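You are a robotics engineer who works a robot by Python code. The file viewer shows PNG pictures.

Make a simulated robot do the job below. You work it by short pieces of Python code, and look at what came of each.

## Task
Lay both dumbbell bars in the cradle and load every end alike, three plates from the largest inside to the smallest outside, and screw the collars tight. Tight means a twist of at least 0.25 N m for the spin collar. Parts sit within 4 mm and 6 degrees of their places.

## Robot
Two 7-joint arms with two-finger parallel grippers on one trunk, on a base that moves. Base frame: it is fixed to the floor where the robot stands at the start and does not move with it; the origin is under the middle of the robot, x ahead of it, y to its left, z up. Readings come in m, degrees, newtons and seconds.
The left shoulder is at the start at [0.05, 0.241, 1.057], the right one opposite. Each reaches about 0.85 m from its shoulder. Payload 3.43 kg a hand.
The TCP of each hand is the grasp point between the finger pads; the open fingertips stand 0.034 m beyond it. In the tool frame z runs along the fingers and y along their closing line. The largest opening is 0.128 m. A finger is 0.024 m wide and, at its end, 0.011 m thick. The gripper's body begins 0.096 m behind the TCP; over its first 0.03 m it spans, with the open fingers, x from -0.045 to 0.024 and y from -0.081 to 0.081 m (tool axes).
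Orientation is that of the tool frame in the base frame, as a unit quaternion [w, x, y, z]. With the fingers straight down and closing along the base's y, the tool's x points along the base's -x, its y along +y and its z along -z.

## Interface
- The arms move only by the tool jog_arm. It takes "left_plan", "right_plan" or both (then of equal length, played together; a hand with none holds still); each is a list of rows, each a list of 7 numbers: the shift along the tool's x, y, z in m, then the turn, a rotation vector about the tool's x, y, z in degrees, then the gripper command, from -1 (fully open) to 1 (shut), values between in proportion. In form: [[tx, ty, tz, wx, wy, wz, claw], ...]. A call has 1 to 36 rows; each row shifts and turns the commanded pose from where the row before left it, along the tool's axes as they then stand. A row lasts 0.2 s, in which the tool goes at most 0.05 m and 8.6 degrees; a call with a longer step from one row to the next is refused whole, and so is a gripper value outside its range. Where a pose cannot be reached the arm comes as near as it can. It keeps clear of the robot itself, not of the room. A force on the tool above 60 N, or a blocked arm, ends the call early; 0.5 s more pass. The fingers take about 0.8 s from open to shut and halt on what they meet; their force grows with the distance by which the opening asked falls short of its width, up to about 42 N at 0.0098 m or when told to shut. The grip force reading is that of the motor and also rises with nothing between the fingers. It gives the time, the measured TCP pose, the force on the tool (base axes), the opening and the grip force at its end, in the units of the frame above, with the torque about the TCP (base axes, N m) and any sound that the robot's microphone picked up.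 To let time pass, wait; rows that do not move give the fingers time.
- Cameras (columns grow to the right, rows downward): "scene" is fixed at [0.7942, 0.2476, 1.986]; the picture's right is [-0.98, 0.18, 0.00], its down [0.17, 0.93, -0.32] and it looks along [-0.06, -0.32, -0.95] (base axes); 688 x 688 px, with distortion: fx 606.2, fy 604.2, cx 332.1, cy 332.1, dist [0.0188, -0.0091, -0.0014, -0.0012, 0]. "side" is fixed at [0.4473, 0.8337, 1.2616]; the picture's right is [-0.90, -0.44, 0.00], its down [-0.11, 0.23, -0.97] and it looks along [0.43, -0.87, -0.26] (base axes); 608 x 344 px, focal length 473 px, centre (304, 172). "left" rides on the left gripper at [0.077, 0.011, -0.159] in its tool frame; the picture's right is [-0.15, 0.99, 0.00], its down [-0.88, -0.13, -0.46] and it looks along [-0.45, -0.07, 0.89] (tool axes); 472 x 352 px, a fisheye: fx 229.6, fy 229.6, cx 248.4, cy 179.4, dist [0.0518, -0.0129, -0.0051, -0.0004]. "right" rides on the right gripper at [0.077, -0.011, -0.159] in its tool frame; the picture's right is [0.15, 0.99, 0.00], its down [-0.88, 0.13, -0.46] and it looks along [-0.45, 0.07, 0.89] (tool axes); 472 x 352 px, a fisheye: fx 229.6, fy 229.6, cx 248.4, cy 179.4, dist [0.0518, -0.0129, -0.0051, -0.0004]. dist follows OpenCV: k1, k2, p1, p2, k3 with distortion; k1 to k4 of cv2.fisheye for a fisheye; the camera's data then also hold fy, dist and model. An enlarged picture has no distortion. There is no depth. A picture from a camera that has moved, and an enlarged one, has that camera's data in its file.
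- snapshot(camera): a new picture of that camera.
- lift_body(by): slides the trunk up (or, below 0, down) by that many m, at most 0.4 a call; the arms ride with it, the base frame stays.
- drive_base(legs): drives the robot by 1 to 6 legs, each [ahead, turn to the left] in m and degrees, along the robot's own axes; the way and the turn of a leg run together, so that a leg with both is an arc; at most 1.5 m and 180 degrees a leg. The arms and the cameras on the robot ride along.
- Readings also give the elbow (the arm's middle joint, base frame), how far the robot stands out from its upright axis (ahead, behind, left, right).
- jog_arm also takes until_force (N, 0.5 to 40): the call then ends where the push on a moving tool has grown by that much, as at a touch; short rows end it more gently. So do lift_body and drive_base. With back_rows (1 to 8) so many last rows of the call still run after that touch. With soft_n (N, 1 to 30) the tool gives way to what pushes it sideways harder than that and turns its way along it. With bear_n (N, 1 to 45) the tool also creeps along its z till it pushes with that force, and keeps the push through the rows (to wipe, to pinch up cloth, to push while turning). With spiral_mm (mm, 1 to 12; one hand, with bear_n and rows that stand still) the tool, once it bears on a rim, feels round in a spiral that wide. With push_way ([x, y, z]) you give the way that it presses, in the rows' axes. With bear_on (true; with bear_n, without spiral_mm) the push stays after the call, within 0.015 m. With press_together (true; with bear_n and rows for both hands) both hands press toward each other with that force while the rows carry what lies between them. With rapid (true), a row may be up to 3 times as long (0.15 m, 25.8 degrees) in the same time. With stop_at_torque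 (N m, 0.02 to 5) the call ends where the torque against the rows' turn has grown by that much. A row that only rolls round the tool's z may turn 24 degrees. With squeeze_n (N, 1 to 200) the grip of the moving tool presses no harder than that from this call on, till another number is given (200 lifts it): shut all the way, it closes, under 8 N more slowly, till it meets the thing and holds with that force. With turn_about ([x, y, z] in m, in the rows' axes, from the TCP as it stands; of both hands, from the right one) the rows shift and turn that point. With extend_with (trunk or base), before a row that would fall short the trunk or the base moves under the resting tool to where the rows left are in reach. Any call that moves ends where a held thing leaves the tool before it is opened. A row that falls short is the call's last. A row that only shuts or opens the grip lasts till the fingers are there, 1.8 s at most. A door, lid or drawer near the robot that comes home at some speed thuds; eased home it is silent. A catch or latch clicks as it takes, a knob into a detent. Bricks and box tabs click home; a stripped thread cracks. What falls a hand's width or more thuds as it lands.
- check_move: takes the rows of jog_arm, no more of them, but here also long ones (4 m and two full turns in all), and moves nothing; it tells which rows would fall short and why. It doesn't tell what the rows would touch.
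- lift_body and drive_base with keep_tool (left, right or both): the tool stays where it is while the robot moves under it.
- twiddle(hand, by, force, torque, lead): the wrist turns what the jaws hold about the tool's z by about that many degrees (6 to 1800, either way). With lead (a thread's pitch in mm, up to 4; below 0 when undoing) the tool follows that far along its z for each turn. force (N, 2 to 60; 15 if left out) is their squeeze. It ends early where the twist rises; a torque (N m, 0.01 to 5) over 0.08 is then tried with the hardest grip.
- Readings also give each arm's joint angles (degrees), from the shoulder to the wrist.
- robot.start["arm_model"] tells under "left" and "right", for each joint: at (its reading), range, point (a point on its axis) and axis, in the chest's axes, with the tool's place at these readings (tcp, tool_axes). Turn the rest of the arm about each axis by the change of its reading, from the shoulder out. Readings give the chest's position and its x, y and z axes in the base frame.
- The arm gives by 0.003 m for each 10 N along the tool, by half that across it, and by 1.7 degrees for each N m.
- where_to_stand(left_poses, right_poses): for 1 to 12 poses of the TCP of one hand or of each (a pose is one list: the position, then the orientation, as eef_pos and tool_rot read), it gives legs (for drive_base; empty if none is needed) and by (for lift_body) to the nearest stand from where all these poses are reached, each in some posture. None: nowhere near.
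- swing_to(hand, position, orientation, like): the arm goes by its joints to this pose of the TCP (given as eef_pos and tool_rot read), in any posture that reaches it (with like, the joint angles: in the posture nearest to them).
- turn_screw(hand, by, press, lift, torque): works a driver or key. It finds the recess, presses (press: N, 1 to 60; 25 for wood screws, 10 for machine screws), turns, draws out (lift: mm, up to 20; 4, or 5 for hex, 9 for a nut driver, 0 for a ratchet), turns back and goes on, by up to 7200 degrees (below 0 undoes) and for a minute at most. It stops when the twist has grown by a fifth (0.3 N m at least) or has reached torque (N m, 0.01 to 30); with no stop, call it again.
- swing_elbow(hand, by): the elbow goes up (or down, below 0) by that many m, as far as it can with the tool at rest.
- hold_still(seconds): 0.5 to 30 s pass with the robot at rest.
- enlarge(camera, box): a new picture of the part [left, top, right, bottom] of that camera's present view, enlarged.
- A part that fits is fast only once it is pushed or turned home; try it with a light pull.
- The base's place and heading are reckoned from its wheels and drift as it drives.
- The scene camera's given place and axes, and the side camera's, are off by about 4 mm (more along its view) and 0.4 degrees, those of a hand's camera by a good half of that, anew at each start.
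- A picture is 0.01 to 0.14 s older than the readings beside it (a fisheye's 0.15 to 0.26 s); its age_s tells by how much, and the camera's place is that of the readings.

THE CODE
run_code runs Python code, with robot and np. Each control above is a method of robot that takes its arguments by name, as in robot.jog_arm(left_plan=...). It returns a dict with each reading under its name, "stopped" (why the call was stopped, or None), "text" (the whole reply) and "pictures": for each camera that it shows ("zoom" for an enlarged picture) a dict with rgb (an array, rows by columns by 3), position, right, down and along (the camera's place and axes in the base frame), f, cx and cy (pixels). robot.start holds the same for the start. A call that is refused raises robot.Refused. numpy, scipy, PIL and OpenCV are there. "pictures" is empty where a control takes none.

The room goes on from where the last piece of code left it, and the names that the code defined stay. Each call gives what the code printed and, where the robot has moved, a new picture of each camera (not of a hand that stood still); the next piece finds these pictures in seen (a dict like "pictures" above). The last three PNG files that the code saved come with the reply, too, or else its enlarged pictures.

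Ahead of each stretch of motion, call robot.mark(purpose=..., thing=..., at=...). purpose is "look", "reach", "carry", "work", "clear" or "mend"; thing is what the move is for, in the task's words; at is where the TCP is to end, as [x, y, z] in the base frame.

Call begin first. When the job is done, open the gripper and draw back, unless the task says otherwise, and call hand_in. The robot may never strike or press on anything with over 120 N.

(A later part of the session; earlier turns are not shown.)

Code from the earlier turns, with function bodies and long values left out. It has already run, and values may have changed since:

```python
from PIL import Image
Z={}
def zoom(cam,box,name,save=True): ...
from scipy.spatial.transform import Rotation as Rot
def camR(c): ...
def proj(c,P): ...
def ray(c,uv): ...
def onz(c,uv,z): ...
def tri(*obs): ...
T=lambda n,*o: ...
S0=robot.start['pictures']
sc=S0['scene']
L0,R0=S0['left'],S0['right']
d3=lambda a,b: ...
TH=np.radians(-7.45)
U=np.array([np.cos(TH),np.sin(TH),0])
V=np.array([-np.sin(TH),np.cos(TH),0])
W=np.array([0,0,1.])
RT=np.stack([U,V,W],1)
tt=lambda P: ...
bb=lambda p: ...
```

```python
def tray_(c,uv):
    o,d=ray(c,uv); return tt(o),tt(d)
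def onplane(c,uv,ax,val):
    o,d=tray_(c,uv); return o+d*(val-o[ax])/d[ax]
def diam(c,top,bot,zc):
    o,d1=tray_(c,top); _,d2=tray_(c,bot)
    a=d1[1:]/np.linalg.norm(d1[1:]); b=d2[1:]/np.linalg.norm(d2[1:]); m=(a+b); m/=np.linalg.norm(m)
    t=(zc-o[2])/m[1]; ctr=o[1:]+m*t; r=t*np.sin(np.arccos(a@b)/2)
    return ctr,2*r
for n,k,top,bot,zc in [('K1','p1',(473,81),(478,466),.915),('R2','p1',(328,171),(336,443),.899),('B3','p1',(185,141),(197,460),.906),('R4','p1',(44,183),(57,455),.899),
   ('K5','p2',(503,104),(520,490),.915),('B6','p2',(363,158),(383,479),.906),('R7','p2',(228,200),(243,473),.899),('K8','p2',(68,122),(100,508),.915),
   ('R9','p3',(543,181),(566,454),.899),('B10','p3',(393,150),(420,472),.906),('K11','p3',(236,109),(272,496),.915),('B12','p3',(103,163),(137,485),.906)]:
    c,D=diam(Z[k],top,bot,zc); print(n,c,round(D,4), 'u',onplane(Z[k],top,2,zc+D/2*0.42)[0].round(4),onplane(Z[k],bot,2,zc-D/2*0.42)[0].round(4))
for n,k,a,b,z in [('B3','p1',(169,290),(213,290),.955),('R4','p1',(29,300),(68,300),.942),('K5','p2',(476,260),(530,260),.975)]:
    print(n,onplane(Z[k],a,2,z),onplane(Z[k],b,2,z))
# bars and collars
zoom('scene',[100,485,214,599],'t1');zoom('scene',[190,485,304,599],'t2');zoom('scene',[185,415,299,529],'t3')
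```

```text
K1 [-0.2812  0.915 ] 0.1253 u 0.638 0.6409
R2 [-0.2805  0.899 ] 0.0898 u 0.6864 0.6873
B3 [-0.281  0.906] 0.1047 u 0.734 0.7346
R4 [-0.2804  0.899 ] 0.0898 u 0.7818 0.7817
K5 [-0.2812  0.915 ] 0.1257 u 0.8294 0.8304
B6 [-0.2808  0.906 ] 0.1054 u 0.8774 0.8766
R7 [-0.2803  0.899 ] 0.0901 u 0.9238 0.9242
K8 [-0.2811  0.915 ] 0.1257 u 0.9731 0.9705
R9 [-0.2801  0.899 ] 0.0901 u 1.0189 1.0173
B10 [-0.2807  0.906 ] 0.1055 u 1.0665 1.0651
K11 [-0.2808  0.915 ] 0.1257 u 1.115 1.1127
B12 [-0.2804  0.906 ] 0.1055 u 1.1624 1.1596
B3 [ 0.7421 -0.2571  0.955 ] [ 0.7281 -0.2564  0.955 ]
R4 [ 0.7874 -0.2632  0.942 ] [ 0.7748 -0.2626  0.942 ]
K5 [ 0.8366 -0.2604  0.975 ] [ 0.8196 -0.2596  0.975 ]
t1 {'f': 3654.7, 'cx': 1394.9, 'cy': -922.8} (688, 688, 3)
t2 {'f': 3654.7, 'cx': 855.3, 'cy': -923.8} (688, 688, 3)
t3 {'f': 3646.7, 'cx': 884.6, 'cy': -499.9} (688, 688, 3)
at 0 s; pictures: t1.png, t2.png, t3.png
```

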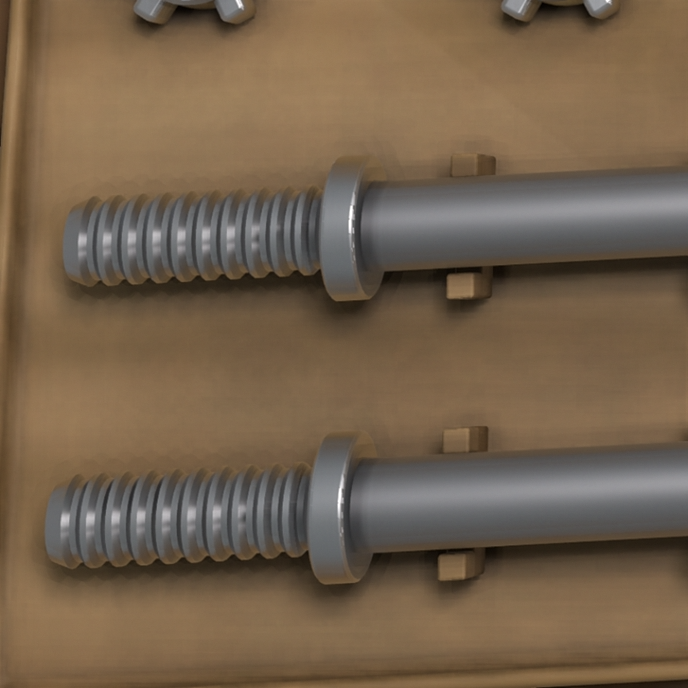

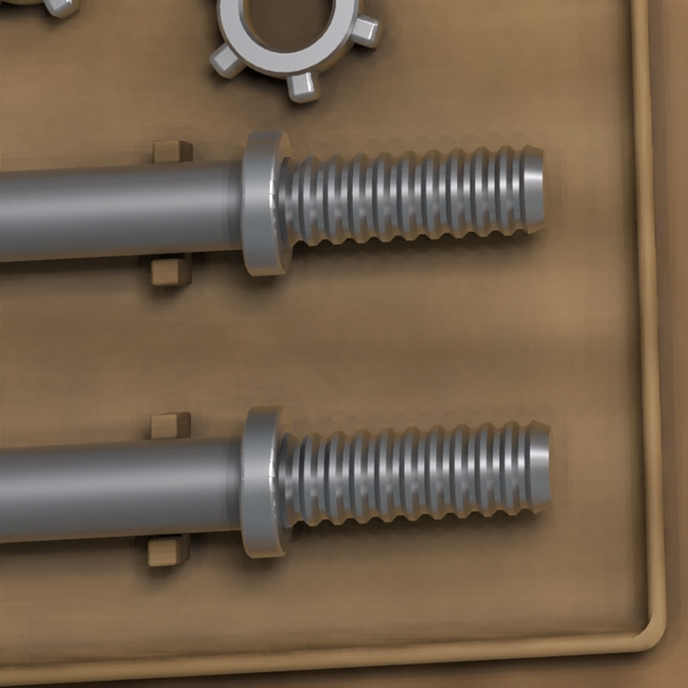

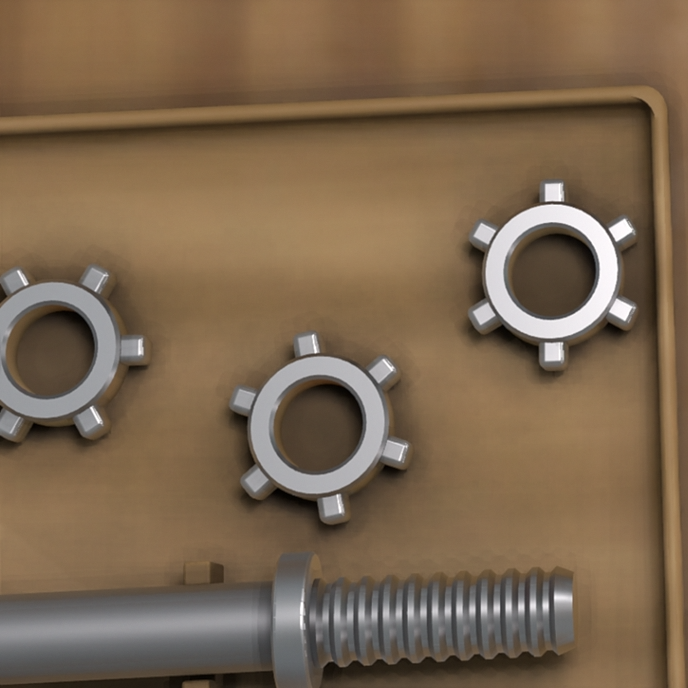

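```python
zb=0.882
def pp(k,uv,z): return onplane(Z[k],uv,2,z)
print('bar1 near end top/bot',pp('t2',(543,149),zb),pp('t2',(544,229),zb))
print('bar1 far end',pp('t1',(72,207),zb),pp('t1',(74,281),zb))
print('bar1 thread dia',pp('t2',(506,146),zb),pp('t2',(508,235),zb))
print('bar1 handle dia',pp('t2',(60,168),zb),pp('t2',(60,259),zb))
print('bar1 shoulder near dia',pp('t2',(268,130),zb),pp('t2',(268,276),zb))
print('bar1 near shoulder faces',pp('t2',(242,205),zb+.021),pp('t2',(279,205),zb+.021))
print('bar1 far shoulder faces',pp('t1',(320,230),zb+.021),pp('t1',(359,230),zb+.021))
print('bar2 near end',pp('t2',(548,424),zb),pp('t2',(549,508),zb))
print('bar2 far end',pp('t1',(55,484),zb),pp('t1',(56,563),zb))
print('bar2 near shoulder faces',pp('t2',(240,482),zb+.021),pp('t2',(277,482),zb+.021))
print('bar2 far shoulder faces',pp('t1',(308,508),zb+.021),pp('t1',(346,508),zb+.021))
print('bar2 handle dia',pp('t2',(60,445),zb),pp('t2',(60,539),zb))
print('stands',pp('t2',(168,150),.88),pp('t2',(166,272),.88),pp('t1',(466,166),.88))
zc=0.8735
for n,uv in dict(c=(551,270),ringL=(481,270),ringR=(622,270),holeL=(505,272),holeR=(598,270),lugT=(552,180),lugB=(552,370),lugWa=(540,190),lugWb=(565,190)).items(): print(n,pp('t3',uv,zc))
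for n,uv in dict(c4=(582,125),c3=(461,204),c2=(322,165),c1=(134,168)).items(): print(n,pp('tray',uv,zc))
zoom('side',[195,238,297,296],'sc1');zoom('side',[150,248,252,306],'sc2')
for P in [[0.85,-0.0764,0.8586],[0.8027,-0.0693,0.8606],[0.8373,-0.1756,0.859],[0.7901,-0.1688,0.8601],[0.6909,-0.0556,0.8602],[0.6431,-0.0485,0.8615],[0.6311,-0.148,0.861]]: print(tt(P))
```

```text
bar1 near end top/bot [0.8436 0.2962 0.882 ] [0.8438 0.3184 0.882 ]
bar1 far end [1.1354 0.2981 0.882 ] [1.1334 0.3186 0.882 ]
bar1 thread dia [0.8543 0.2949 0.882 ] [0.8542 0.3195 0.882 ]
bar1 handle dia [0.9835 0.2949 0.882 ] [0.9829 0.32   0.882 ]
bar1 shoulder near dia [0.9233 0.2871 0.882 ] [0.9232 0.3275 0.882 ]
bar1 near shoulder faces [0.9274 0.3084 0.903 ] [0.9169 0.3089 0.903 ]
bar1 far shoulder faces [1.0577 0.3087 0.903 ] [1.0467 0.3092 0.903 ]
bar2 near end [0.8437 0.3712 0.882 ] [0.8439 0.3934 0.882 ]
bar2 far end [1.135  0.3729 0.882 ] [1.1333 0.3937 0.882 ]
bar2 near shoulder faces [0.9275 0.3818 0.903 ] [0.9173 0.3822 0.903 ]
bar2 far shoulder faces [1.0576 0.382  0.903 ] [1.0471 0.3825 0.903 ]
bar2 handle dia [0.9818 0.3702 0.882 ] [0.9812 0.395  0.882 ]
stands [0.9527 0.2912 0.88  ] [0.9528 0.325  0.88  ] [1.0226 0.2921 0.88  ]
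c [0.8492 0.2087 0.8735]
ringL [0.8702 0.2077 0.8735]
ringR [0.8278 0.2097 0.8735]
holeL [0.863  0.2086 0.8735]
holeR [0.835  0.2094 0.8735]
lugT [0.8484 0.1818 0.8735]
lugB [0.8494 0.2381 0.8735]
lugWa [0.8521 0.1847 0.8735]
lugWb [0.8445 0.185  0.8735]
c4 [0.8488 0.2089 0.8735]
c3 [0.9187 0.2501 0.8735]
c2 [0.9986 0.2244 0.8735]
c1 [1.1065 0.221  0.8735]
sc1 {'f': 2802.8, 'cx': 648.0, 'cy': -391.4} (344, 608, 3)
sc2 {'f': 2802.8, 'cx': 914.9, 'cy': -450.8} (344, 608, 3)
[0.8527 0.0345 0.8586]
[0.8049 0.0354 0.8606]
[ 0.853  -0.0656  0.859 ]
[ 0.8053 -0.0649  0.8601]
[0.6923 0.0345 0.8602]
[0.644  0.0353 0.8615]
[ 0.645  -0.0649  0.861 ]
at 0 s; pictures: sc1.png, sc2.png
```

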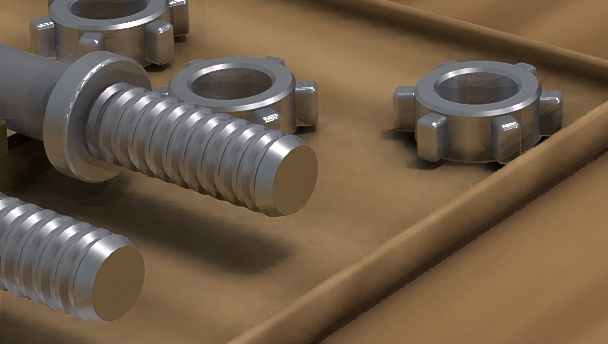

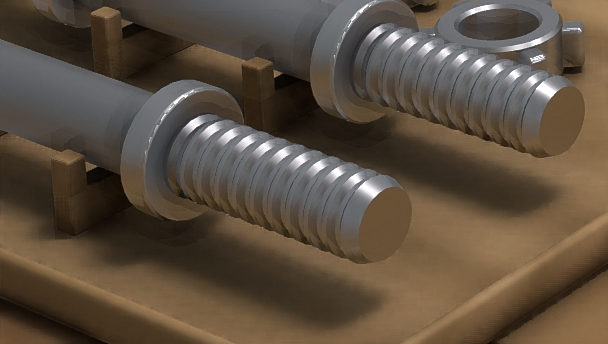

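```python
def q2R(q): return Rot.from_quat([q[1],q[2],q[3],q[0]]).as_matrix()
def R2q(R):
    q=Rot.from_matrix(R).as_quat(); return [float(q[3]),float(q[0]),float(q[1]),float(q[2])]
def mkR(z,x):
    z=np.array(z,float); z/=np.linalg.norm(z); x=np.array(x,float); x=x-z*(x@z); x/=np.linalg.norm(x); return np.stack([x,np.cross(z,x),z],1)
for u_ in (0.8,0.9,0.95,1.0,1.05,1.1):
    P=bb([u_,-0.28,0.91]); R=RT@mkR([0,0,-1],[-1,0,0])
    r=robot.where_to_stand(right_poses=[list(P)+R2q(R)]); print(u_,r['legs'],r['by'])
for b_ in (35,45,55):
    P=bb([1.161,-0.28,0.906]); b=np.radians(b_); R=RT@mkR([np.sin(b),0,-np.cos(b)],[-1,0,0])
    r=robot.where_to_stand(right_poses=[list(P)+R2q(R)]); print('tilt',b_,r['legs'],r['by'])
zoom('scene',[520,215,688,405],'g1');zoom('scene',[510,0,688,200],'g2');zoom('side',[490,0,608,120],'g3')
```

```text
0.8 [[0.0, -33.7], [0.2704, 0.0], [0.0, 33.7]] 0.0
0.9 [[0.0, -33.7], [0.2704, 0.0], [0.0, 63.7]] 0.0
0.95 [[0.0, -33.7], [0.2704, 0.0], [0.0, 93.7]] 0.0
1.0 [[0.0, -45.0], [0.3182, 0.0], [0.0, 105.0]] 0.1
1.05 [[0.0, -45.0], [0.3182, 0.0], [0.0, 105.0]] 0.1
1.1 None None
tilt 35 [[0.0, -45.0], [0.3182, 0.0], [0.0, 105.0]] 0.0
tilt 45 [[0.0, -45.0], [0.3182, 0.0], [0.0, 105.0]] 0.0
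tilt 55 [[0.0, -45.0], [0.3182, 0.0], [0.0, 105.0]] 0.0
g1 {'f': 2191.5, 'cx': -608.3, 'cy': 423.3} (688, 688, 3)
g2 {'f': 2094.7, 'cx': -551.0, 'cy': 1142.4} (688, 688, 3)
g3 {'f': 1354.7, 'cx': -263.5, 'cy': 493.1} (344, 608, 3)
at 0 s; pictures: scene, side, g1.png, g2.png, g3.png
```

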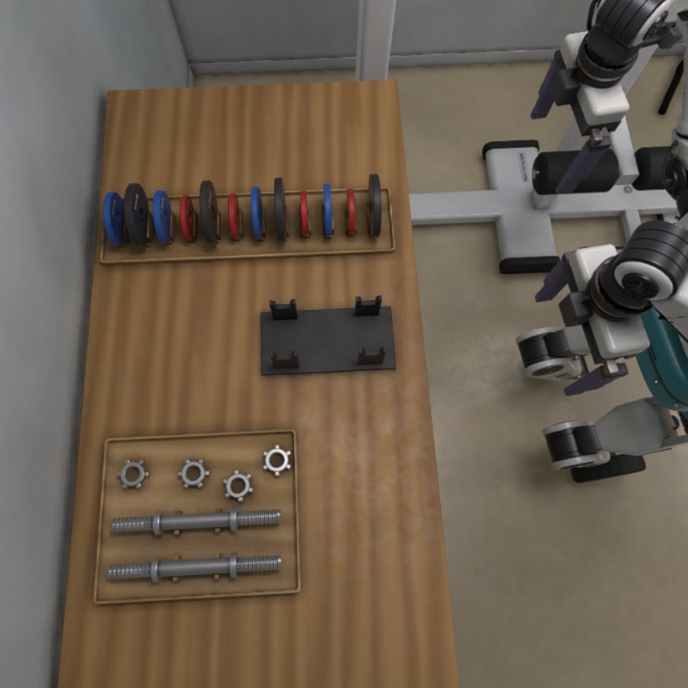

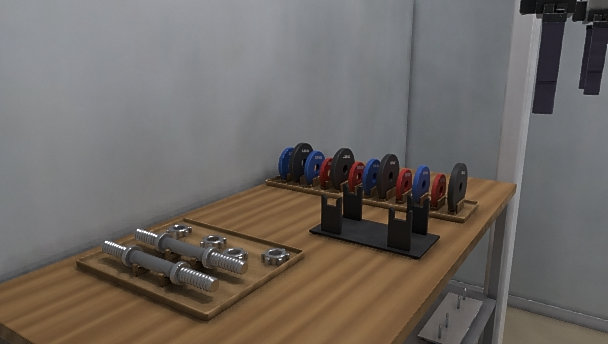

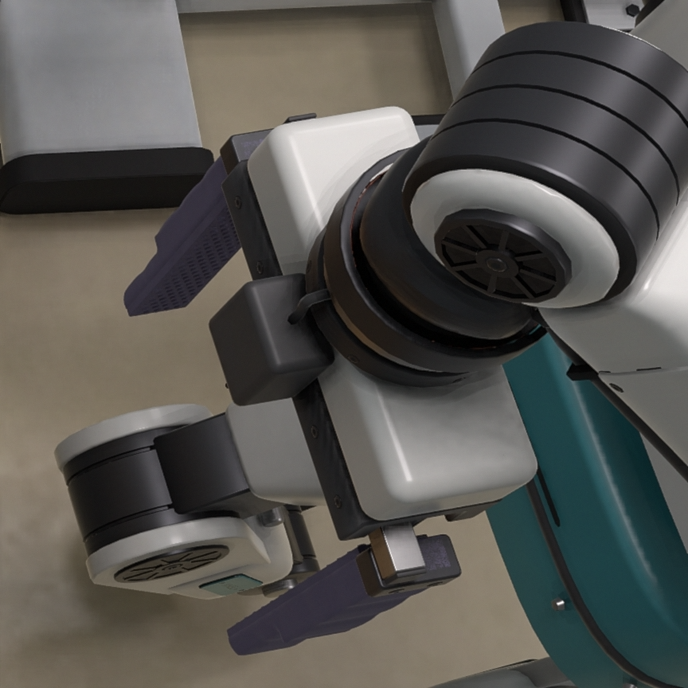

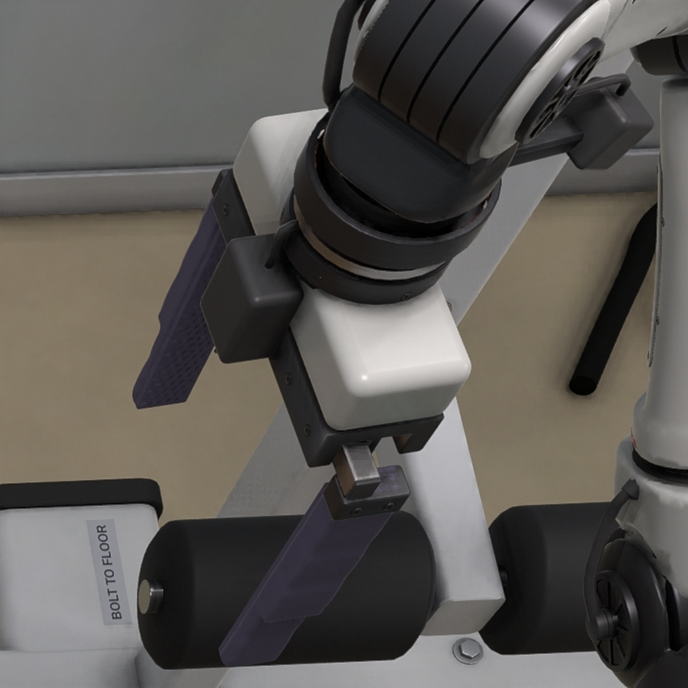

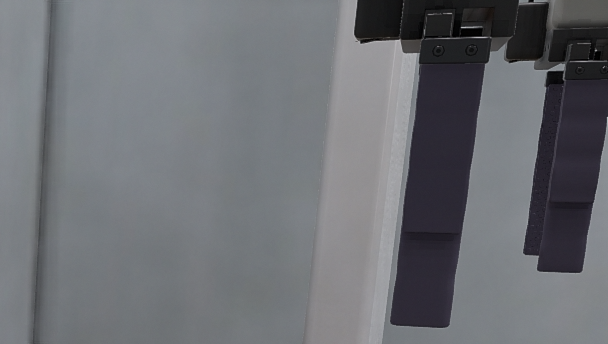

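```python
AM=robot.start['arm_model']
def rod(a,t):
    K=np.array([[0,-a[2],a[1]],[a[2],0,-a[0]],[-a[1],a[0],0]]); return np.eye(3)+np.sin(t)*K+(1-np.cos(t))*K@K
class Arm:
    def __init__(s,m):
        s.q0=np.radians(m['at']); s.lim=np.radians(m['range']); s.p=np.array(m['point']); s.a=np.array(m['axis']); s.a/=np.linalg.norm(s.a,axis=1)[:,None]
        s.t=np.array(m['tcp']); M=np.array(m['tool_axes']).T; u_,_,v_=np.linalg.svd(M); s.R=u_@v_
    def fk(s,q):
        R=np.eye(3); t=np.zeros(3); ps=[];ax=[]
        for i in range(7):
            ps.append(R@s.p[i]+t); ax.append(R@s.a[i])
            Ri=rod(s.a[i],q[i]-s.q0[i]); t=R@(s.p[i]-Ri@s.p[i])+t; R=R@Ri
        return R@s.t+t,R@s.R,np.array(ps),np.array(ax)
    def ik(s,P,R,q,it=60,mar=0.0):
        q=np.array(q,float)
        for _ in range(it):
            p,Rc,ps,ax=s.fk(q); e=np.r_[P-p,0.3*Rot.from_matrix(R@Rc.T).as_rotvec()]
            if np.linalg.norm(e)<1e-4: break
            J=np.r_[np.cross(ax,p-ps).T,0.3*ax.T]
            free=np.ones(7,bool)
            for _2 in range(3):
                Jf=J*free; dq=Jf.T@np.linalg.solve(Jf@Jf.T+1e-4*np.eye(6),e)
                bad=((q+dq<s.lim[:,0]+mar)&(dq<0)&(q<=s.lim[:,0]+mar+1e-6))|((q+dq>s.lim[:,1]-mar)&(dq>0)&(q>=s.lim[:,1]-mar-1e-6))
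                if not bad.any(): break
                free&=~bad
            n=np.abs(dq).max(); dq*=min(1,0.4/max(n,1e-9))
            q=np.clip(q+dq,s.lim[:,0]+mar,s.lim[:,1]-mar)
        return q,np.linalg.norm(e)
    def margin(s,q): return np.degrees(np.minimum(q-s.lim[:,0],s.lim[:,1]-q)).min()
ARM={h:Arm(AM[h]) for h in('left','right')}
rng=np.random.default_rng(0)
def sols(h,P,R,n=16):
    A=ARM[h]; out=[]
    for i in range(n):
        q=A.q0 if i==0 else A.lim[:,0]+rng.random(7)*(A.lim[:,1]-A.lim[:,0])
        q,e=A.ik(P,R,q,50)
        if e<1e-3: out.append(q)
    return out
for h in ARM:
    A=ARM[h]; q=A.q0.copy()
    p,R,ps,ax=A.fk(q); print(h,np.linalg.norm(ps[3]-ps[1]),np.linalg.norm(ps[5]-ps[3]),np.linalg.norm(p-ps[5]))
    for e in (2,10,20,30,45,90,144):
        q[3]=np.radians(e); p,R,ps,ax=A.fk(q); print(e,np.linalg.norm(ps[5]-ps[1]).round(4),end='; ')
    print()
Image.fromarray(robot.enlarge(camera='right',box=[250,0,472,110])['pictures']['zoom']['rgb']).save('rz.png')
zoom('scene',[500,290,688,500],'legs')
```

```text
left 0.3106507524536195 0.30065496836074407 0.23600016949146455
2 0.6106; 10 0.6112; 20 0.6077; 30 0.5996; 45 0.5789; 90 0.4597; 144 0.2268; 
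right 0.31061606526385593 0.300708396956254 0.23600010593217963
2 0.6106; 10 0.6112; 20 0.6077; 30 0.5996; 45 0.5789; 90 0.4597; 144 0.2267; 
legs {'f': 1980.7, 'cx': -483.6, 'cy': 137.7} (688, 688, 3)
at 0 s; pictures: rz.png, legs.png
```

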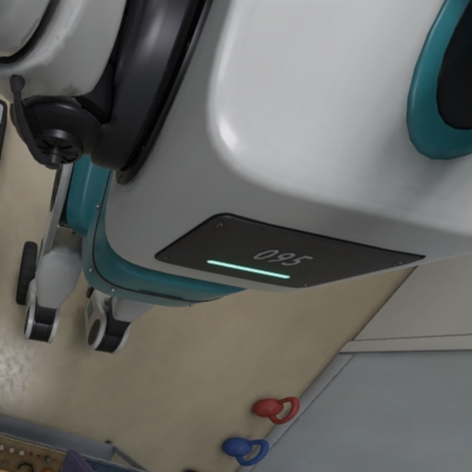

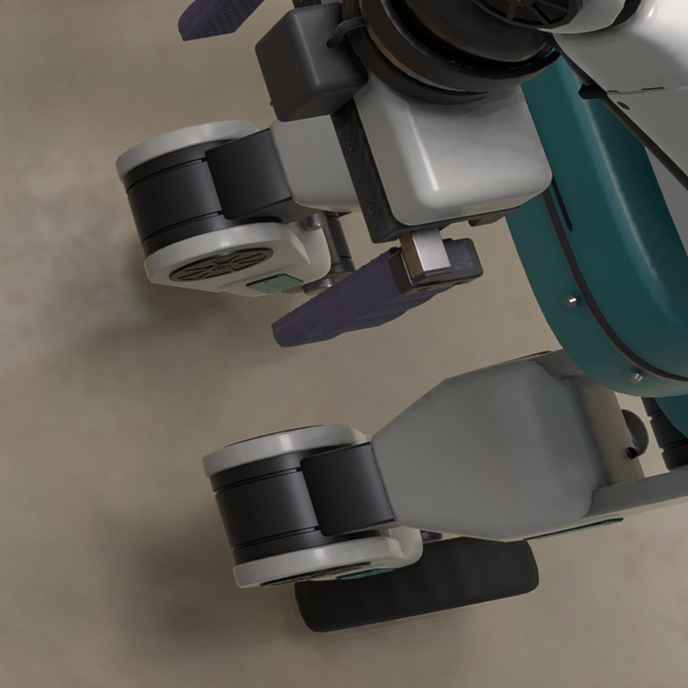

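```python
rz=robot.enlarge(camera='right',box=[250,0,472,110])['pictures']['zoom']
def ony(c,uv,y):
    o,d=ray(c,uv); return o+d*(y-o[1])/d[1]
def onx(c,uv,x):
    o,d=ray(c,uv); return o+d*(x-o[0])/d[0]
for x in (0.11,0.12,0.13,0.14,0.15):
    print(x,[onx(rz,uv,x) for uv in [(222,213),(425,257),(155,254),(302,290)]])
print('teal',ony(rz,(150,303),0),ony(rz,(165,305),0))
print('knee hub R',tri((Z['legs'],(221,265)),(L0,d3(618,68))))
print('knee L front on y', ony(Z['legs'],(218,520),0.125),ony(Z['legs'],(132,222),-0.125))
```

```text
0.11 [array([ 0.11  , -0.0561,  1.0354]), array([0.11  , 0.1856, 1.0382]), array([ 0.11  , -0.0616,  0.933 ]), array([0.11  , 0.1983, 0.9177])]
0.12 [array([ 0.12  , -0.0686,  1.0548]), array([0.12  , 0.1589, 1.0574]), array([ 0.12  , -0.0738,  0.9584]), array([0.12  , 0.1709, 0.944 ])]
0.13 [array([ 0.13  , -0.081 ,  1.0742]), array([0.13  , 0.1323, 1.0766]), array([ 0.13  , -0.0859,  0.9838]), array([0.13  , 0.1435, 0.9703])]
0.14 [array([ 0.14  , -0.0935,  1.0935]), array([0.14  , 0.1056, 1.0958]), array([ 0.14  , -0.098 ,  1.0092]), array([0.14  , 0.116 , 0.9966])]
0.15 [array([ 0.15  , -0.106 ,  1.1129]), array([0.15  , 0.0789, 1.115 ]), array([ 0.15  , -0.1102,  1.0346]), array([0.15  , 0.0886, 1.0229])]
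teal [0.1437 0.     0.8514] [0.156 0.    0.902]
knee hub R (array([ 0.1306, -0.0833,  0.3647]), [0.0036, 0.0036])
knee L front on y [0.1887 0.125  0.3505] [ 0.2007 -0.125   0.3849]
at 0 s; pictures: 040_zoom.png
```

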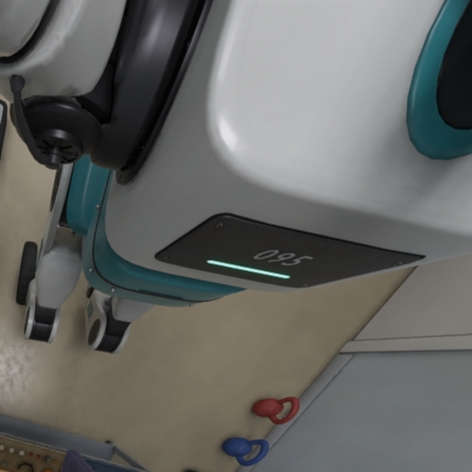

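```python
rad=np.radians
def Rz(a): return rod(np.array([0,0,1.]),rad(a))
def tiltR(beta,az=0,cam='near'):
    b=rad(beta); z=np.array([np.sin(b),0,-np.cos(b)]); x=np.array([np.cos(b),0,np.sin(b)])*(1 if cam=='far' else -1)
    return Rz(az)@mkR(z,x)
def swivel_scan(h,P,R,chest):
    # all solutions by elbow swivel; returns list (margin,q,elbow)
    out=[]
    for q in sols(h,P-chest,R,24):
        A=ARM[h]
        for k in range(25):   # push away from limits in the null space
            p,Rc,ps,ax=A.fk(q); J=np.r_[np.cross(ax,p-ps).T,ax.T]; n=np.linalg.svd(J)[2][-1]
            cost=lambda q:np.sum(1/(np.minimum(q-A.lim[:,0],A.lim[:,1]-q)+0.05)**2)
            best=min([q,q+0.08*n,q-0.08*n],key=lambda x:cost(np.clip(x,A.lim[:,0],A.lim[:,1]))+1e4*np.abs(x-np.clip(x,A.lim[:,0],A.lim[:,1])).sum())
            if best is q: break
            q2,e=A.ik(P-chest,R,best,10)
            if e>1e-3: break
            q=q2
        out.append((A.margin(q),np.degrees(q).round(0),A.fk(q)[2][3]+chest))
    out.sort(key=lambda t:-t[0]); u_=[]
    for o in out:
        if all(np.abs(o[1]-p[1]).max()>40 for p in u_): u_.append(o)
    return u_
chest=np.array([0.365,0.01,1.0575+0.08])
def show(n,h,P,R,back=0.02):
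    P=np.array(P)-R[:,2]*back
    w=P-R[:,2]*0.236; sh=chest+[0.05,0.2411*(1 if h=='left' else -1),0]
    print(n,h,'dist %.3f'%np.linalg.norm(w-sh))
    for o in swivel_scan(h,P,R,chest)[:3]: print('     m %.0f'%o[0],o[1],o[2].round(2))
show('bar2 grasp','left',[0.9875,0.3825,0.882],tiltR(15))
show('bar place far','left',[0.829,-0.02,0.935],tiltR(15,-90))
show('bar place near','left',[0.6685,-0.02,0.935],tiltR(15,-90))
show('K1','right',[0.639,-0.281,0.915],tiltR(0))
show('K11','right',[1.114,-0.281,0.915],tiltR(32))
show('B12','right',[1.161,-0.281,0.906],tiltR(45))
for u_ in (0.6685,0.829):
    show('Lend',"right",[u_,0.145,0.935],tiltR(0,90))
    show('Lend-90',"right",[u_,0.145,0.935],tiltR(0,-90))
    show('Rend',"right",[u_,-0.185,0.935],tiltR(0,90))
    show('Rend45',"right",[u_,-0.185,0.935],tiltR(45,90))
```

```text
bar2 grasp left dist 0.523
     m 39 [ 88.  49. -88.  70.  83. -76.  22.] [0.63 0.47 1.13]
     m 14 [  95.   49. -100.   70.  -90.   71. -158.] [0.63 0.47 1.15]
     m 12 [ 112.  -11.  132.   70. -114.  -56.  -49.] [0.7  0.21 1.24]
bar place far left dist 0.464
     m 39 [ 98.  17. -93.  89. 103. -76. -19.] [0.71 0.32 1.18]
     m 21 [ 118.   12. -120.   89.  -52.   57.  151.] [0.69 0.3  1.27]
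bar place near left dist 0.329
     m 22 [103.  21. -92. 122.  98. -71.  11.] [0.7  0.34 1.2 ]
     m 15 [ 148.    2. -132.  122.  -27.   28.  154.] [0.59 0.24 1.39]
     m 4 [  88.   20.  -79.  122.  -89.   85. -168.] [0.71 0.34 1.13]
K1 right dist 0.232
     m 1 [106.  81. -98. 143.  98. -93.  62.] [ 0.48 -0.53  1.15]
     m 1 [ 106.   81.  -98.  143.  -82.   93. -118.] [ 0.48 -0.53  1.15]
     m 1 [-15. 115.  16. 143. 105. -71.  57.] [ 0.47 -0.51  1.26]
K11 right dist 0.566
     m 49 [ 82.  30. -72.  52.  64. -66.  22.] [ 0.69 -0.37  1.1 ]
     m 18 [  94.   30. -102.   52.  -95.   56. -154.] [ 0.69 -0.37  1.16]
     m 9 [107. -14. 134.  52.  70.  44. 144.] [ 0.71 -0.17  1.21]
B12 right dist 0.569
     m 48 [ 70.  25. -53.  50.  44. -56.  20.] [ 0.69 -0.35  1.05]
     m 25 [  91.   29. -104.   50. -104.   39. -147.] [ 0.7  -0.37  1.14]
     m 10 [ 68. -13.  47.  50. 150.  61. 153.] [ 0.7  -0.17  1.04]
Lend right dist 0.457
     m 12 [105. -11. -92.  91. 105. -85.  11.] [ 0.71 -0.15  1.21]
     m 5 [  91.  -12.  -82.   91.  -88.   98. -167.] [ 0.71 -0.15  1.15]
     m 2 [ 139.  -21. -119.   91.  -32.   56.  169.] [ 0.61 -0.11  1.35]
Lend-90 right dist 0.457
     m 12 [104. -11. -92.  91. -76.  85.  11.] [ 0.71 -0.15  1.21]
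     m 5 [  93.  -12.  -83.   91.   93.  -97. -167.] [ 0.71 -0.15  1.16]
     m 2 [ 140.  -21. -120.   91.  149.  -55.  168.] [ 0.61 -0.1   1.35]
Rend right dist 0.263
     m 8 [ 113.   55. -102.  136.  104.  -86.  -11.] [ 0.59 -0.48  1.21]
     m 7 [-43. 132.  52. 137. 111. -70. -16.] [ 0.57 -0.45  1.29]
Rend45 right dist 0.288
     m 13 [ 34.  93. -40. 131. -53.  58. 116.] [ 0.43 -0.54  1.15]
     m 13 [ -7.  74.  10. 131. 116. -74. -53.] [ 0.42 -0.53  1.06]
     m 13 [-14.  81.  14. 131. -60.  68. 123.] [ 0.42 -0.54  1.09]
Lend right dist 0.562
     m 7 [ 99. -16. -92.  54.  99. -91. -21.] [ 0.71 -0.13  1.18]
     m 7 [100. -16. -95.  54. -78.  90. 159.] [ 0.7  -0.13  1.19]
Lend-90 right dist 0.562
     m 7 [ 98. -16. -90.  54. -83.  92. -20.] [ 0.71 -0.13  1.18]
     m 7 [100. -16. -95.  54. 102. -90. 159.] [ 0.7  -0.13  1.19]
Rend right dist 0.420
     m 31 [ 110.   42. -107.  101.  104.  -84.  -34.] [ 0.65 -0.42  1.22]
     m 26 [ 112.   41. -109.  101.  -75.   83.  146.] [ 0.65 -0.42  1.22]
     m 5 [-60. 142.  59. 101. 112. -76. -36.] [ 0.64 -0.41  1.26]
Rend45 right dist 0.436
     m 46 [ 79.  65. -79.  97. -54.  69. 114.] [ 0.56 -0.5   1.11]
     m 39 [ 63.  62. -58.  96. 118. -76. -62.] [ 0.56 -0.5   1.07]
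     m 17 [-49. 130.  27.  97. -11.  52.  84.] [ 0.58 -0.46  1.26]
at 0 s; pictures: none, as the robot has not moved
```

```python
zoom('side',[405,175,507,233],'dv',save=False)
print('divider top',tri((Z['p1'],(435,438)),(Z['sp2'],(418,256))))
robot.mark(purpose='reach',thing='dumbbell bar',at=[0.80,-0.03,1.275])
r=robot.lift_body(by=0.07); print(r['text'])
zoom('scene',[500,290,688,500],'legs2')
```

```text
dv {'f': 2802.8, 'cx': -597.5, 'cy': -17.8} (344, 608, 3)
divider top (array([ 0.6071, -0.3267,  0.8788]), [0.01, 0.01])
time_s: 1.4
left_eef_pos: [0.4387, 0.0465, 1.2741]
left_tool_rot: [0.001, 0.0, 1.0, 0.0]
left_ft_force: [-0.1, 0.5, -0.1]
left_ft_torque: [0.02, -0.01, -0.02]
left_finger_gap: 0.1279
left_gripper_force: 0.0
left_joint angles: [142.6, 1.1, -110.2, 44.9, -39.4, 115.1, -134.2]
left_elbow: [0.2405, 0.2301, 1.3715]
right_eef_pos: [0.3576, -0.2572, 1.2755]
right_tool_rot: [0.0, 0.001, 1.0, 0.0]
right_ft_force: [-0.4, -0.7, -0.8]
right_ft_torque: [0.04, 0.03, 0.0]
right_finger_gap: 0.1281
right_gripper_force: 0.1
right_joint angles: [-13.5, 146.6, 48.0, 80.0, 144.9, -112.2, 33.9]
right_elbow: [0.1247, -0.4003, 1.3853]
trunk travel left (down, up): [-0.299, 0.102]
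robot x, y, heading: [-0.0004, 0.001, 0.1]
stands out: [0.487, 0.28, 0.301, 0.474]
chest position: [0.0011, -0.0007, 1.1268]
chest axes: [[1.0, 0.0, -0.0002], [0.0, 1.0, 0.0001], [0.0002, -0.0001, 1.0]]
legs2 {'f': 1980.7, 'cx': -483.6, 'cy': 137.7} (688, 688, 3)
at 1 s; pictures: scene, right, left, side, legs2.png
```

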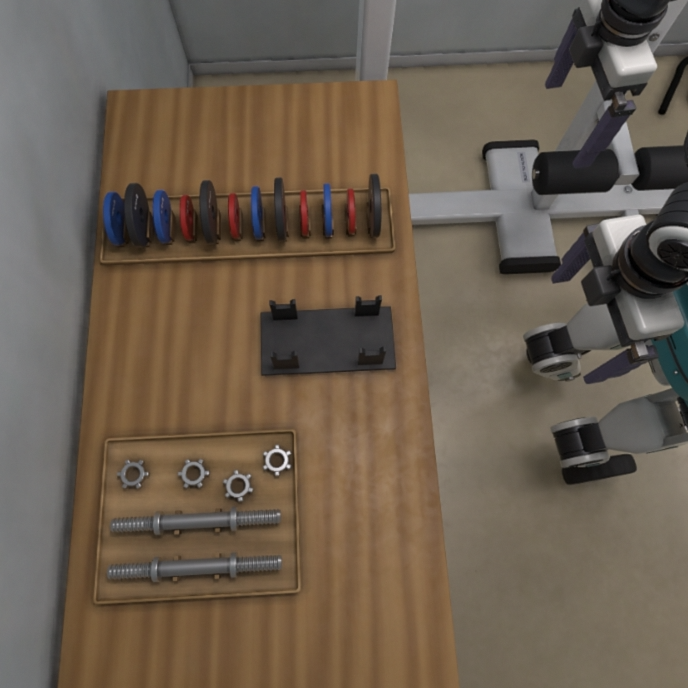

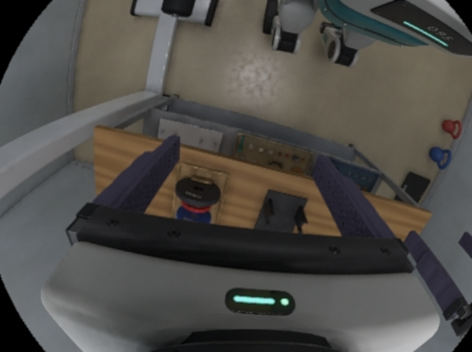

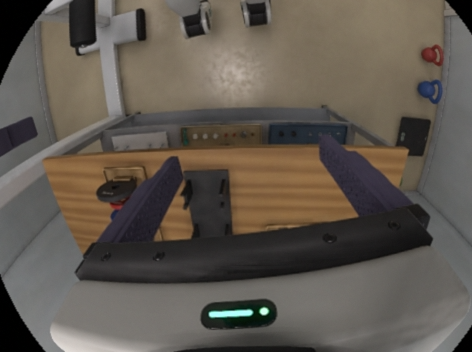

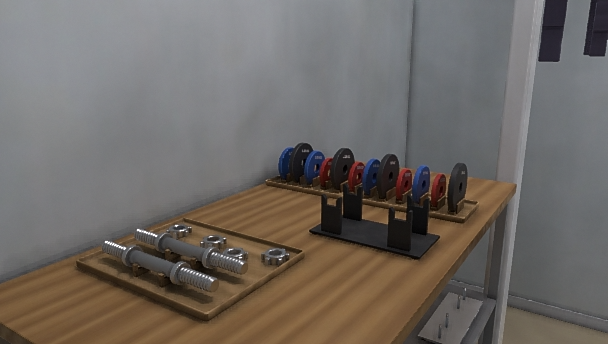

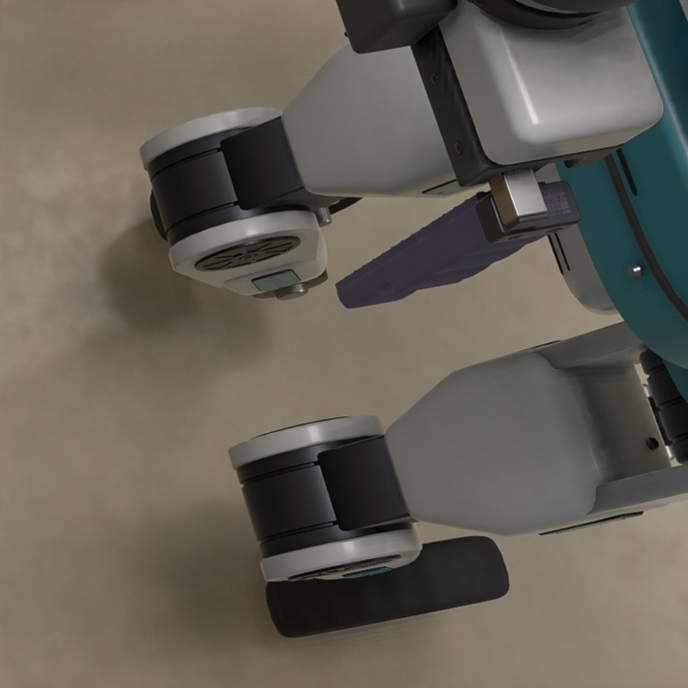

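```python
kl=zoom('left',[150,0,290,60],'kl'); kr=zoom('right',[250,10,370,80],'kr'); zoom('left',[150,95,290,165],'shl')
```

```text
kl {'f': 597.9, 'cx': 337.7, 'cy': 713.3} (472, 472, 3)
kr {'f': 673.5, 'cx': -5.0, 'cy': 722.0} (472, 472, 3)
shl {'f': 712.5, 'cx': 336.2, 'cy': 402.4} (472, 472, 3)
at 1 s; pictures: kl.png, kr.png, shl.png
```

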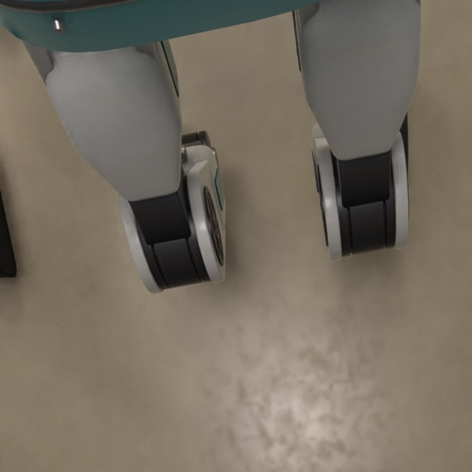

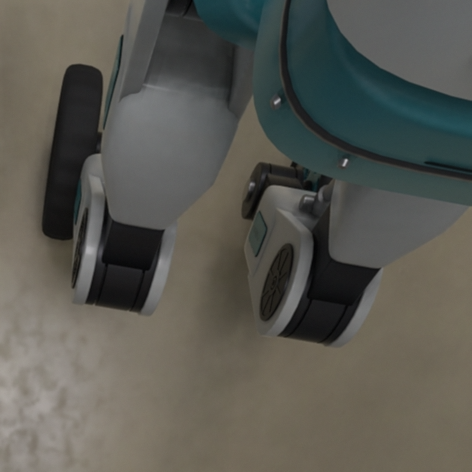

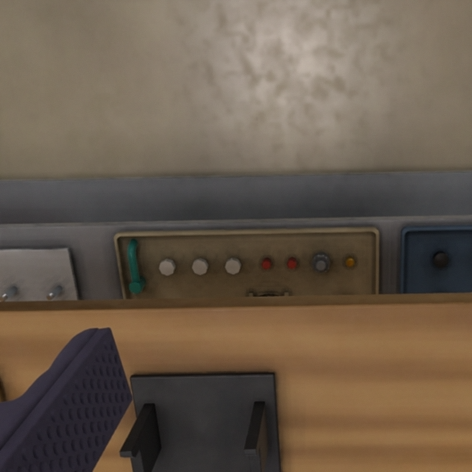

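```python
print('hub R inner',tri((Z['legs2'],(248,253)),(Z['kl'],(213,225))))
print('hub L inner',tri((Z['kr'],(277,282)),(Z['kl'],(322,212))))
print('thigh tip L',tri((Z['legs2'],(322,457)),(Z['kl'],(341,206)),(Z['kr'],(307,297))))
print('thigh tip R',tri((Z['legs2'],(236,207)),(Z['kl'],(189,236)),(Z['kr'],(149,269))))
print('front L',onz(Z['kl'],(368,252),0.385),onz(Z['kr'],(308,341),0.385),'front R',onz(Z['kl'],(185,287),0.385),onz(Z['kr'],(112,309),0.385))
print('shelf edge',[tt(onz(Z['shl'],(236,220),z)) for z in(0.44,0.46,0.48)],'low',tt(onz(Z['shl'],(236,175),0.09)),'table',tt(onz(Z['shl'],(236,298),0.83)))
print('belly',tri((Z['legs2'],(634,271)),(Z['kr'],(345,162))), ony(Z['kl'],(236,35),0))
```

```text
hub R inner (array([ 0.1171, -0.0801,  0.3953]), [0.0006, 0.0006])
hub L inner (array([0.1264, 0.0707, 0.4168]), [0.0038, 0.0038])
thigh tip L (array([0.1381, 0.0979, 0.4619]), [0.0034, 0.0036, 0.0012])
thigh tip R (array([ 0.1416, -0.1034,  0.465 ]), [0.0031, 0.0019, 0.0025])
front L [0.1763 0.1276 0.385 ] [0.1765 0.1467 0.385 ] front R [ 0.1782 -0.139   0.385 ] [ 0.179  -0.1252  0.385 ]
shelf edge [array([ 0.5758, -0.0391,  0.44  ]), array([ 0.5713, -0.0362,  0.46  ]), array([ 0.5667, -0.0333,  0.48  ])] low [ 0.5735 -0.0832  0.09  ] table [0.5563 0.0118 0.83  ]
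belly (array([0.0434, 0.0262, 0.7125]), [0.0392, 0.0392]) [-0.0092  0.      0.5201]
at 1 s; pictures: none, as the robot has not moved
```

```python
S1=dict(seen)
robot.mark(purpose='reach',thing='dumbbell bar',at=[0.80,-0.03,1.275])
r=robot.drive_base(legs=[[0.362,-7.5]]); print(r['text'])
```

```text
time_s: 7.8
left_eef_pos: [0.7265, -0.0163, 1.2757]
left_tool_rot: [0.0, 0.055, 0.998, -0.001]
left_ft_force: [0.2, -0.1, -0.3]
left_ft_torque: [0.01, -0.01, 0.04]
left_finger_gap: 0.1279
left_gripper_force: 0.0
left_joint angles: [142.6, 1.0, -110.2, 44.6, -39.4, 115.2, -134.2]
left_elbow: [0.554, 0.1871, 1.3702]
right_eef_pos: [0.6124, -0.3096, 1.2761]
right_tool_rot: [0.0, 0.056, 0.998, 0.0]
right_ft_force: [0.5, -1.0, -0.5]
right_ft_torque: [0.0, 0.03, 0.01]
right_finger_gap: 0.1281
right_gripper_force: 0.0
right_joint angles: [-13.5, 146.6, 48.0, 79.9, 144.9, -112.2, 33.9]
right_elbow: [0.3646, -0.4255, 1.3859]
trunk travel left (down, up): [-0.299, 0.102]
robot x, y, heading: [0.2863, -0.0186, -6.5]
stands out: [0.486, 0.28, 0.301, 0.474]
chest position: [0.2843, -0.0149, 1.1271]
chest axes: [[0.9938, -0.111, 0.0], [0.111, 0.9938, 0.0], [0.0, 0.0, 1.0]]
stops so far: 1
stopped in leg 1: the robot was blocked (the scanner: something stands in the base's way); the commanded pose is now the measured one
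at 8 s; pictures: scene, right, left, side
```

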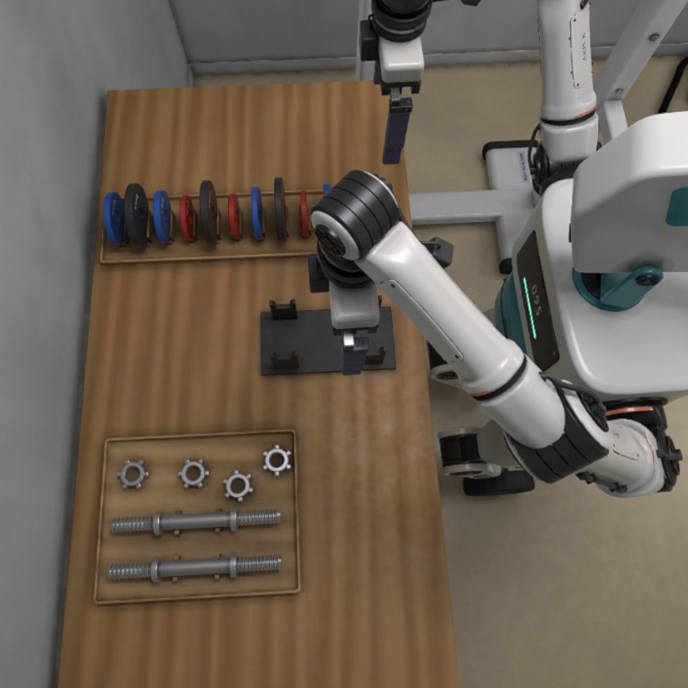

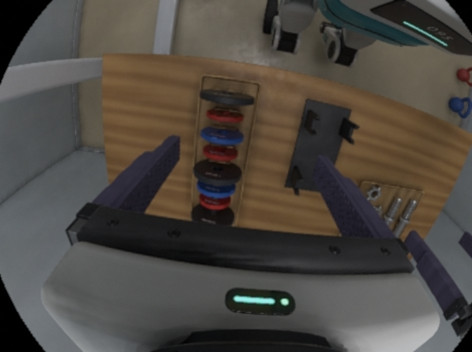

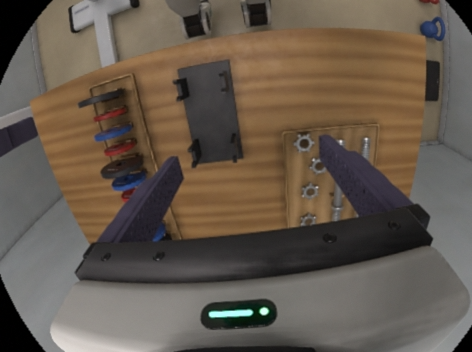

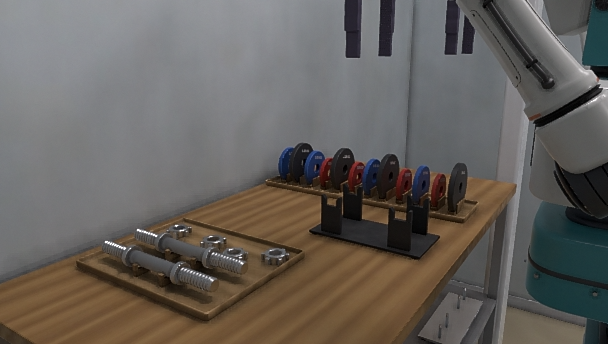

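```python
last=r
def Z2(cam,box,name,save=True):
    z=robot.enlarge(camera=cam,box=[int(round(b)) for b in box])['pictures']['zoom']; z['cam']=cam
    if cam in('left','right'):
        z['tcp']=np.array(last[cam+'_eef_pos']); z['Rt']=q2R(last[cam+'_tool_rot']); z['gap']=last[cam+'_finger_gap']
    Z[name]=z
    if save: Image.fromarray(z['rgb']).save(name+'.png')
    return z
z=Z2('left',[150,55,265,185],'L2cr'); print({k:v for k,v in z.items() if k!='rgb'}); print({k:v for k,v in seen['left'].items() if k!='rgb'})
Z2('left',[275,115,385,230],'L2tr')
Z2('right',[275,95,370,200],'R2cr')
```

```text
{'position': array([0.6504, 0.0036, 1.4345]), 'right': array([ 0.2552,  0.9669, -0.0012]), 'down': array([ 0.8608, -0.2266,  0.4557]), 'along': array([ 0.4404, -0.1173, -0.8901]), 'f': 719.6, 'cx': 386.6, 'cy': 453.3, 'age_s': 0.254, 'cam': 'left', 'tcp': array([ 0.7265, -0.0163,  1.2757]), 'Rt': array([[-0.9939,  0.1099, -0.0001],
       [ 0.1099,  0.9939, -0.002 ],
       [-0.0001, -0.002 , -1.    ]]), 'gap': 0.1279}
{'position': array([0.6504, 0.0036, 1.4345]), 'right': array([ 0.2552,  0.9669, -0.0012]), 'down': array([ 0.8608, -0.2266,  0.4557]), 'along': array([ 0.4404, -0.1173, -0.8901]), 'f': 229.6, 'cx': 248.4, 'cy': 179.4, 'fy': 229.6, 'dist': array([ 0.0518, -0.0129, -0.0051, -0.0004]), 'model': 'fisheye', 'age_s': 0.254}
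at 8 s; pictures: L2cr.png, L2tr.png, R2cr.png
```

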